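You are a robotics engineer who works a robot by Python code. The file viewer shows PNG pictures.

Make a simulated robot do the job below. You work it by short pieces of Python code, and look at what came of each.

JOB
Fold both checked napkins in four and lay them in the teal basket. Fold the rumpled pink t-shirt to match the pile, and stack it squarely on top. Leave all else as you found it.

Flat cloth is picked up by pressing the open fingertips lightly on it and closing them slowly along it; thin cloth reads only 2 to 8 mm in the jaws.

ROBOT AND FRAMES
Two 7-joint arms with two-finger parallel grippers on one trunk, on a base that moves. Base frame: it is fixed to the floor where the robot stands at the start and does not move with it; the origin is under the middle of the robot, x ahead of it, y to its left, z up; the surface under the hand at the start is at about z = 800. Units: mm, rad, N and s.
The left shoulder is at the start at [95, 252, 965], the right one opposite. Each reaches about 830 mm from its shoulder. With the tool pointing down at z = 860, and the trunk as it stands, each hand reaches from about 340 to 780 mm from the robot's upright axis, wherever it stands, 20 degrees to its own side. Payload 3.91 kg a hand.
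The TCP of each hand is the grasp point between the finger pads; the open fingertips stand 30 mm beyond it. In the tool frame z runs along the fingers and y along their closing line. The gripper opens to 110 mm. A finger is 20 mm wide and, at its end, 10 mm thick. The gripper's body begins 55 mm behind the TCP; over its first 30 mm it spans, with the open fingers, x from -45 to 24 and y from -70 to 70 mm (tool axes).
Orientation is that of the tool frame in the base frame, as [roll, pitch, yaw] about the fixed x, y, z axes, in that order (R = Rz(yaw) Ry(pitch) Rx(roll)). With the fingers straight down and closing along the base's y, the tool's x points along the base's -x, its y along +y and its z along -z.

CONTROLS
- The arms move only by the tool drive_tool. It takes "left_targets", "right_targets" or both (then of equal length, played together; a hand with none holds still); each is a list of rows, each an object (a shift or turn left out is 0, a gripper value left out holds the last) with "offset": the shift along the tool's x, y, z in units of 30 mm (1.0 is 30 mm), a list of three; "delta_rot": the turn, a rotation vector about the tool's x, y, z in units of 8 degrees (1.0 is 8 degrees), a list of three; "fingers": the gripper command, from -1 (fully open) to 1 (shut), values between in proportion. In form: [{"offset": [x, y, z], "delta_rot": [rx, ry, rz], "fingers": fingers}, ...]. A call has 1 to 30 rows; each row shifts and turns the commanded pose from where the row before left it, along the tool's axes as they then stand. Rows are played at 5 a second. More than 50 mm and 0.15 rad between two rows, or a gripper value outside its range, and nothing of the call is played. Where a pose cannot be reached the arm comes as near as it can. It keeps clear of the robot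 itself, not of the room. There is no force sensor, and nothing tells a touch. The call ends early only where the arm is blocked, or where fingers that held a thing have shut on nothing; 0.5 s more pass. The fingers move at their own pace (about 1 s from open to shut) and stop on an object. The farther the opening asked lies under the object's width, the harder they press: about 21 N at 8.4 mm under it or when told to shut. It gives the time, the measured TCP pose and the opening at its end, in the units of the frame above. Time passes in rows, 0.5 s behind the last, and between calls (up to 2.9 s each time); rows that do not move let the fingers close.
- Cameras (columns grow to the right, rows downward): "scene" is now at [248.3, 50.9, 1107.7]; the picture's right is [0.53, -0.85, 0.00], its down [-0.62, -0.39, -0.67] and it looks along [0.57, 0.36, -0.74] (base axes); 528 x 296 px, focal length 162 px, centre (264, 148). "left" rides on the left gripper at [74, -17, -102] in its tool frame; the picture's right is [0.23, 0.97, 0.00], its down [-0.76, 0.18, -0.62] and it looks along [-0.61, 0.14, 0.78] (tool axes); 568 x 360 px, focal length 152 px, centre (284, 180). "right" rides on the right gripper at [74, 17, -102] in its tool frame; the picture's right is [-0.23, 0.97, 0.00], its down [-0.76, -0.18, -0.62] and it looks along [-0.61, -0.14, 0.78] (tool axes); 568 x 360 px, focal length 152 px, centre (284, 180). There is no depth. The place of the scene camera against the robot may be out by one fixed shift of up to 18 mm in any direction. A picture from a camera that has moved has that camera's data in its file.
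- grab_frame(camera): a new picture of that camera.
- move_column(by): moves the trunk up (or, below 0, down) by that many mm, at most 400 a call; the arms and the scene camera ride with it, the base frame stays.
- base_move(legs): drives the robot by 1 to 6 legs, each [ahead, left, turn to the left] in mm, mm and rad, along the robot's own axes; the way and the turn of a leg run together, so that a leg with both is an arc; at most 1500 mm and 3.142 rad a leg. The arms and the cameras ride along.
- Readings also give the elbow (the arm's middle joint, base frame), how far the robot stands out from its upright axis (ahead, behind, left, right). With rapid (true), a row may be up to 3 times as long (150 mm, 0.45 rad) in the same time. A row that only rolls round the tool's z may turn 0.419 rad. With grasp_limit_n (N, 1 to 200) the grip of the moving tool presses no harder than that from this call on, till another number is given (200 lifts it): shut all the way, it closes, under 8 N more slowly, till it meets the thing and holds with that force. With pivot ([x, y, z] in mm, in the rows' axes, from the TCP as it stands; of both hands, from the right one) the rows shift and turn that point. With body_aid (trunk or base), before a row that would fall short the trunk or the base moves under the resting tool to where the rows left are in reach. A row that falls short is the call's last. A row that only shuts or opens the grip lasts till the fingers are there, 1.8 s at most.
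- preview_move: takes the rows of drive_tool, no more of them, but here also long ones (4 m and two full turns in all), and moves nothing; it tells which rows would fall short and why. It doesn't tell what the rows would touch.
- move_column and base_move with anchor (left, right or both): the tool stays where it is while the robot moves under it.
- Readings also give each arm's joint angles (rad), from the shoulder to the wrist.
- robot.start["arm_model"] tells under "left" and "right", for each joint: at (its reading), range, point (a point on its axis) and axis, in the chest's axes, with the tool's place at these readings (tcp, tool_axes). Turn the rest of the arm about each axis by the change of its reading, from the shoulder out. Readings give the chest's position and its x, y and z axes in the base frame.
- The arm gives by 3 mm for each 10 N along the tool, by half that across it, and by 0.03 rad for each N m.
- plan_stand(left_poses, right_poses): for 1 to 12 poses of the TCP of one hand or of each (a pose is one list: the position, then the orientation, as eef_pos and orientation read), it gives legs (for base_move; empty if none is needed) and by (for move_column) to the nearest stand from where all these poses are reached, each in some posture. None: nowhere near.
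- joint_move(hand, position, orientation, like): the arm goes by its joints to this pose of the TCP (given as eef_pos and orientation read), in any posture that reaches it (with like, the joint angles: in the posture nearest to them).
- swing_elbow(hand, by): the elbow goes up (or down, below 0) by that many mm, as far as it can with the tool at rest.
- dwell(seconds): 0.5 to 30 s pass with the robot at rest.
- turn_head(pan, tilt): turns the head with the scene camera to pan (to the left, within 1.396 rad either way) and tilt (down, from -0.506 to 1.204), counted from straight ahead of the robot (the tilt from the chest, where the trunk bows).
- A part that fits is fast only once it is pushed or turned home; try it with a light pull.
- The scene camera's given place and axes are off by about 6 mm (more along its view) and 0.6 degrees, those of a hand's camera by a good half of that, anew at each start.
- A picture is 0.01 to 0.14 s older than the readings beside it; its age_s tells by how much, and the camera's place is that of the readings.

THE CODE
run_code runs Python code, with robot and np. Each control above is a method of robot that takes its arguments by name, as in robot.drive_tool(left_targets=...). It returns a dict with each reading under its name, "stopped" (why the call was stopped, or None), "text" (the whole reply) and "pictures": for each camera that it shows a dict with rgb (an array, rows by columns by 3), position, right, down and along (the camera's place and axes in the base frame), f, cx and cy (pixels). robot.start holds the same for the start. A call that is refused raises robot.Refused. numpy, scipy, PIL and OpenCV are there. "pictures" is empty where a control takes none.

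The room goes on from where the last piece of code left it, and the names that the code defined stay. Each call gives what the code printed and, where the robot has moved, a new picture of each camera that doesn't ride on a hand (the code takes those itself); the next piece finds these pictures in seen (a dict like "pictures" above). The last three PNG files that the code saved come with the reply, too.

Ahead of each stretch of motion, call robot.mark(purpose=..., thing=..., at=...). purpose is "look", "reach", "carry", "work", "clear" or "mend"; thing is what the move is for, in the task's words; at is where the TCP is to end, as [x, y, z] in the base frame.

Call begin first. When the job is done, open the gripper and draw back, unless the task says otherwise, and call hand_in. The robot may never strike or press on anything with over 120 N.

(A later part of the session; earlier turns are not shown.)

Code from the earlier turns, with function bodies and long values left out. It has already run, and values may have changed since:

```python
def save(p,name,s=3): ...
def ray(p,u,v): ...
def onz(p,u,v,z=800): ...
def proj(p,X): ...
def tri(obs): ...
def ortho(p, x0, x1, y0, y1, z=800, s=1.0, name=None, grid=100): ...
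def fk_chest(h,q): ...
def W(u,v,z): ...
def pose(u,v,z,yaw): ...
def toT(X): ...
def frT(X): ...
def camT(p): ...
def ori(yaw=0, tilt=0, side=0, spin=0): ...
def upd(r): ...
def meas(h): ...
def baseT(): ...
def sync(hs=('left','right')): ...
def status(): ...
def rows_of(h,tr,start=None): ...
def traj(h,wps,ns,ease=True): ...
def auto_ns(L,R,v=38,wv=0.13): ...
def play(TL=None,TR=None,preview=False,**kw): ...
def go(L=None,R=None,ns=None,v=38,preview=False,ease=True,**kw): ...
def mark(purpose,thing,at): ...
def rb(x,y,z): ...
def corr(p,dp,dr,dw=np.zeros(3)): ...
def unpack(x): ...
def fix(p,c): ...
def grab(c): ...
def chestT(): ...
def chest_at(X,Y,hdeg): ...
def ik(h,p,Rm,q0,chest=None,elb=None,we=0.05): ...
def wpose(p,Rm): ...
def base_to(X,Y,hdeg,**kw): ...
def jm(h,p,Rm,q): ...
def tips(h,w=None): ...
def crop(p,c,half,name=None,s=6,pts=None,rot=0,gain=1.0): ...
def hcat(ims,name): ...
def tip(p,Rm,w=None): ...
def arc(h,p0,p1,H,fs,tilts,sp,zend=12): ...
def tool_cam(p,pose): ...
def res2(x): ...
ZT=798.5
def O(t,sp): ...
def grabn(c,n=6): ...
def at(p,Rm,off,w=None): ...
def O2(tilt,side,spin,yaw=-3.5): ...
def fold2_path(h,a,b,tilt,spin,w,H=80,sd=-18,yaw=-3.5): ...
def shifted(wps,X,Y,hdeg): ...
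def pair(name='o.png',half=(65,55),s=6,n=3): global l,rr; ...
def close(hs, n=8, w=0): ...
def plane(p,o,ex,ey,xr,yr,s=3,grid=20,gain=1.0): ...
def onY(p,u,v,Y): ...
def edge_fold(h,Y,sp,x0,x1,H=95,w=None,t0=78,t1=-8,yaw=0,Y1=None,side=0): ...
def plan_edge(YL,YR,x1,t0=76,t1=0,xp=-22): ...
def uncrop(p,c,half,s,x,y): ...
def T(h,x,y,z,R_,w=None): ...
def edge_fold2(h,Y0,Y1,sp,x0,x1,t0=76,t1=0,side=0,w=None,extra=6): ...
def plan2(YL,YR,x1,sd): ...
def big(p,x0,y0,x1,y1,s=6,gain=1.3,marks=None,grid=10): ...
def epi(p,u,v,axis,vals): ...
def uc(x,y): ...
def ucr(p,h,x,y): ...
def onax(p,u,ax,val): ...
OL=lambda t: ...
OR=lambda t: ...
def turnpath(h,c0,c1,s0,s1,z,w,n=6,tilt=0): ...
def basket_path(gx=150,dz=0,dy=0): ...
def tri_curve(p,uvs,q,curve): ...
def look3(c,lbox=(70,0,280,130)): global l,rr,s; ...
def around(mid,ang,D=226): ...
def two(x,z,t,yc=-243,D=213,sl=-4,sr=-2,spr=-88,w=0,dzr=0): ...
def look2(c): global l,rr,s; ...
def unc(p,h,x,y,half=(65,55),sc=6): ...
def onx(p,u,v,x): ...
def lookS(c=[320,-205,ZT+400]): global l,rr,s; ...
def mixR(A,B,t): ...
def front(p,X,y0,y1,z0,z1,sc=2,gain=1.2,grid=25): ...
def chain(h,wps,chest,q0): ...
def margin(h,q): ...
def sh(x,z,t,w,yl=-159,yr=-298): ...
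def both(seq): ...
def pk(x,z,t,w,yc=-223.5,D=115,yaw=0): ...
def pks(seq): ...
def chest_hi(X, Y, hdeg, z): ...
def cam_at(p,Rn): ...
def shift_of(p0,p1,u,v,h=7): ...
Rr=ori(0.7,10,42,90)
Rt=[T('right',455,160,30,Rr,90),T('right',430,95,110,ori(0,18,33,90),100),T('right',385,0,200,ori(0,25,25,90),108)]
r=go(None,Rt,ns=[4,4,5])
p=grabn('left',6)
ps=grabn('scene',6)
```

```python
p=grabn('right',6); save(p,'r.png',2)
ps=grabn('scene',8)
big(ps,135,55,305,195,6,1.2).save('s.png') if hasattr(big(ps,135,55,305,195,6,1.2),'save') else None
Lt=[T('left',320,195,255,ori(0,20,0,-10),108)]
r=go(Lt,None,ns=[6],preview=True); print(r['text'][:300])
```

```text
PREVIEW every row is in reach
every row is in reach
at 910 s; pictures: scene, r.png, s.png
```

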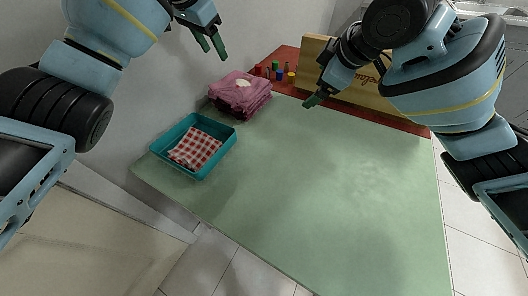

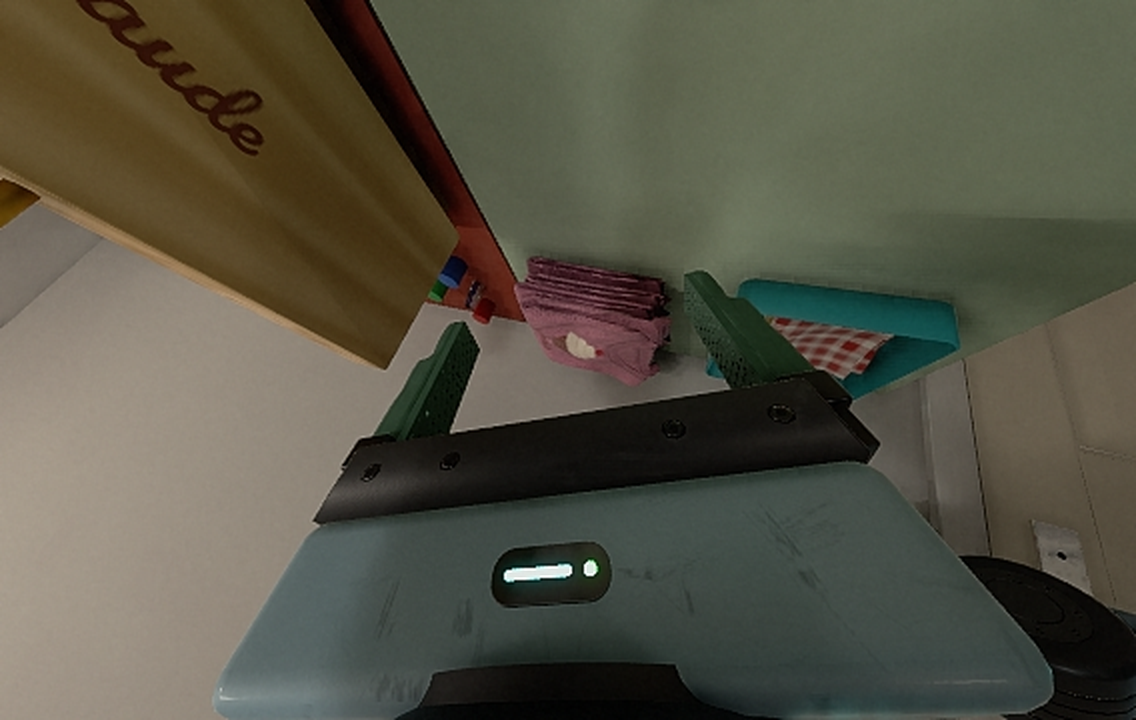

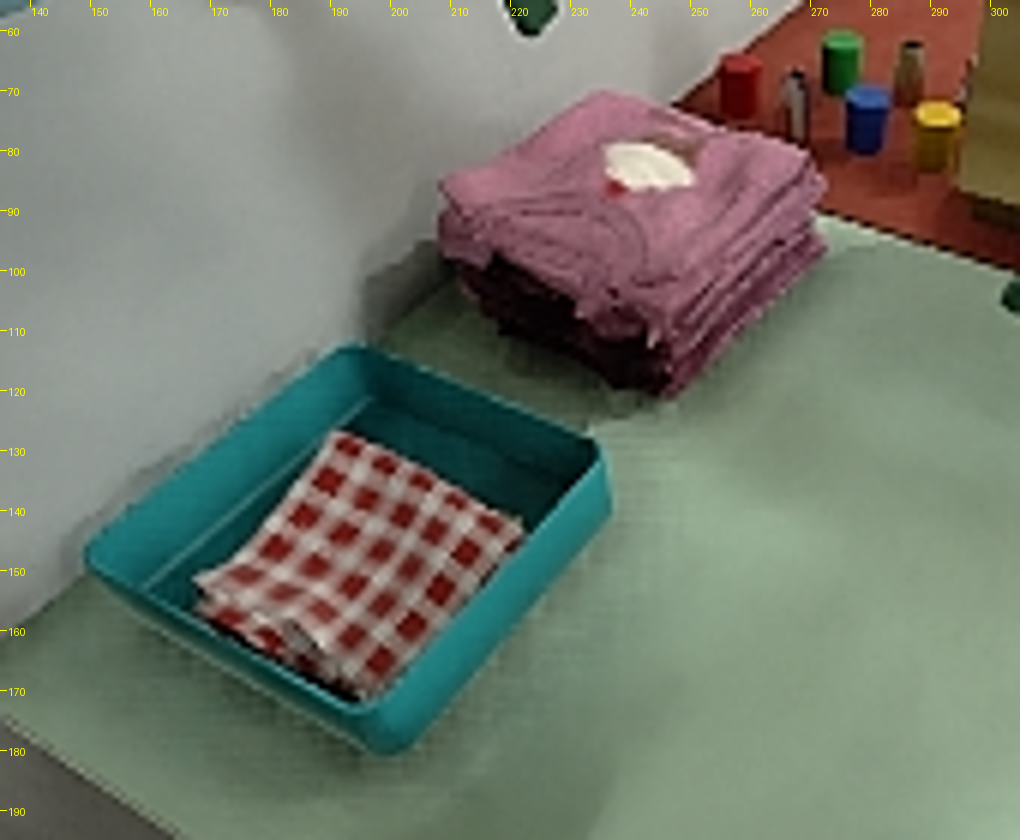

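```python
Lt=[T('left',322,205,255,ori(0,20,0,-10),108)]
mark('clear','pink t-shirt on the pile',[312,203,1082])
r=go(Lt,None,ns=[6]); print(r['stopped']); status()
p=grabn('left',6); save(p,'l.png',2)
```

```text
None
left tcp [ 312.1  204.3 1080.6] cmd-meas [-0.3  0.7 -0. ] dang 0.003 w 108.2 elb [   3.  287. 1091.] q [ 2.04  0.22 -0.89  1.27  1.12 -1.86  0.2 ]
right tcp [ 374.3  -13.  1025.8] cmd-meas [-0.8  0.3 -0.3] dang 0.005 w 107.8 elb [ 296. -340.  998.] q [ 1.72  0.48 -0.77  1.86  0.92 -1.78 -0.2 ]
base [-207. -169.] 28.3 out [690.0, 300.0, 380.0, 460.0] chest [-160. -145. 1102.] t 911.2
at 911 s; pictures: scene, l.png
```

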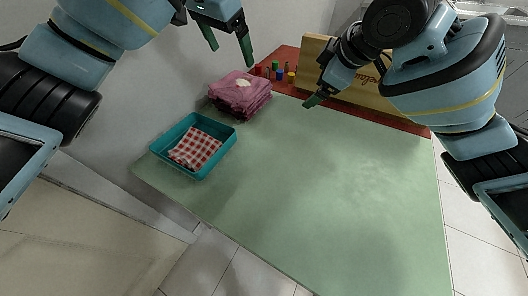

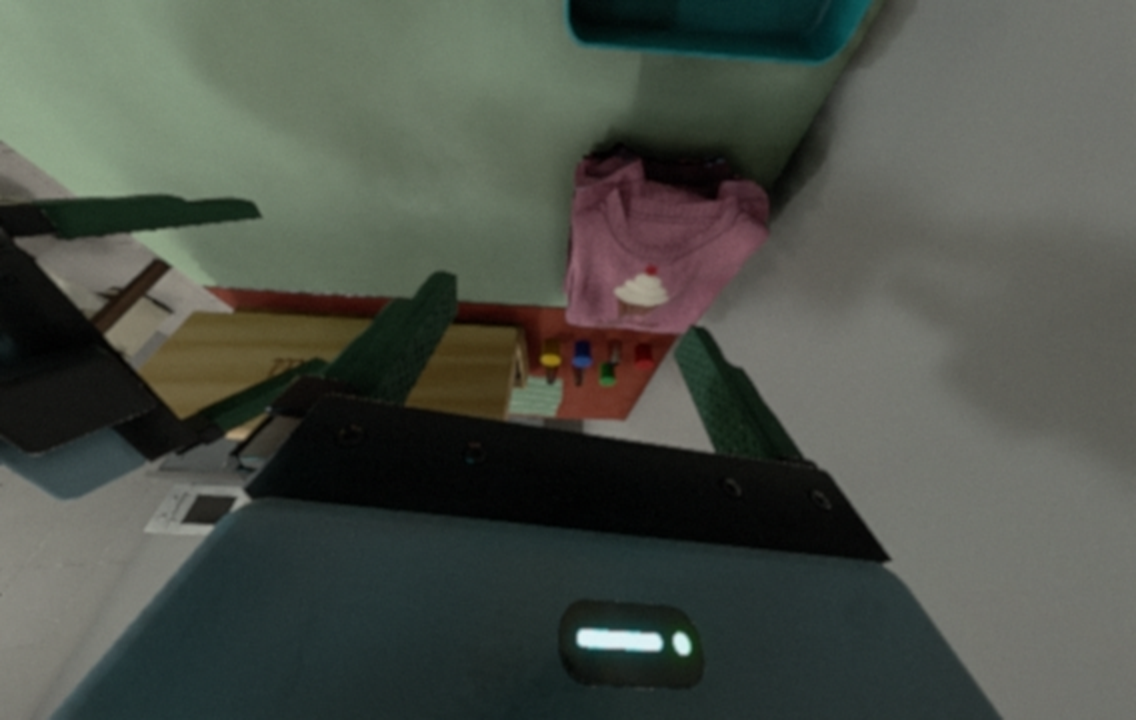

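Request:
hand_in()

```text
Handed in.
```

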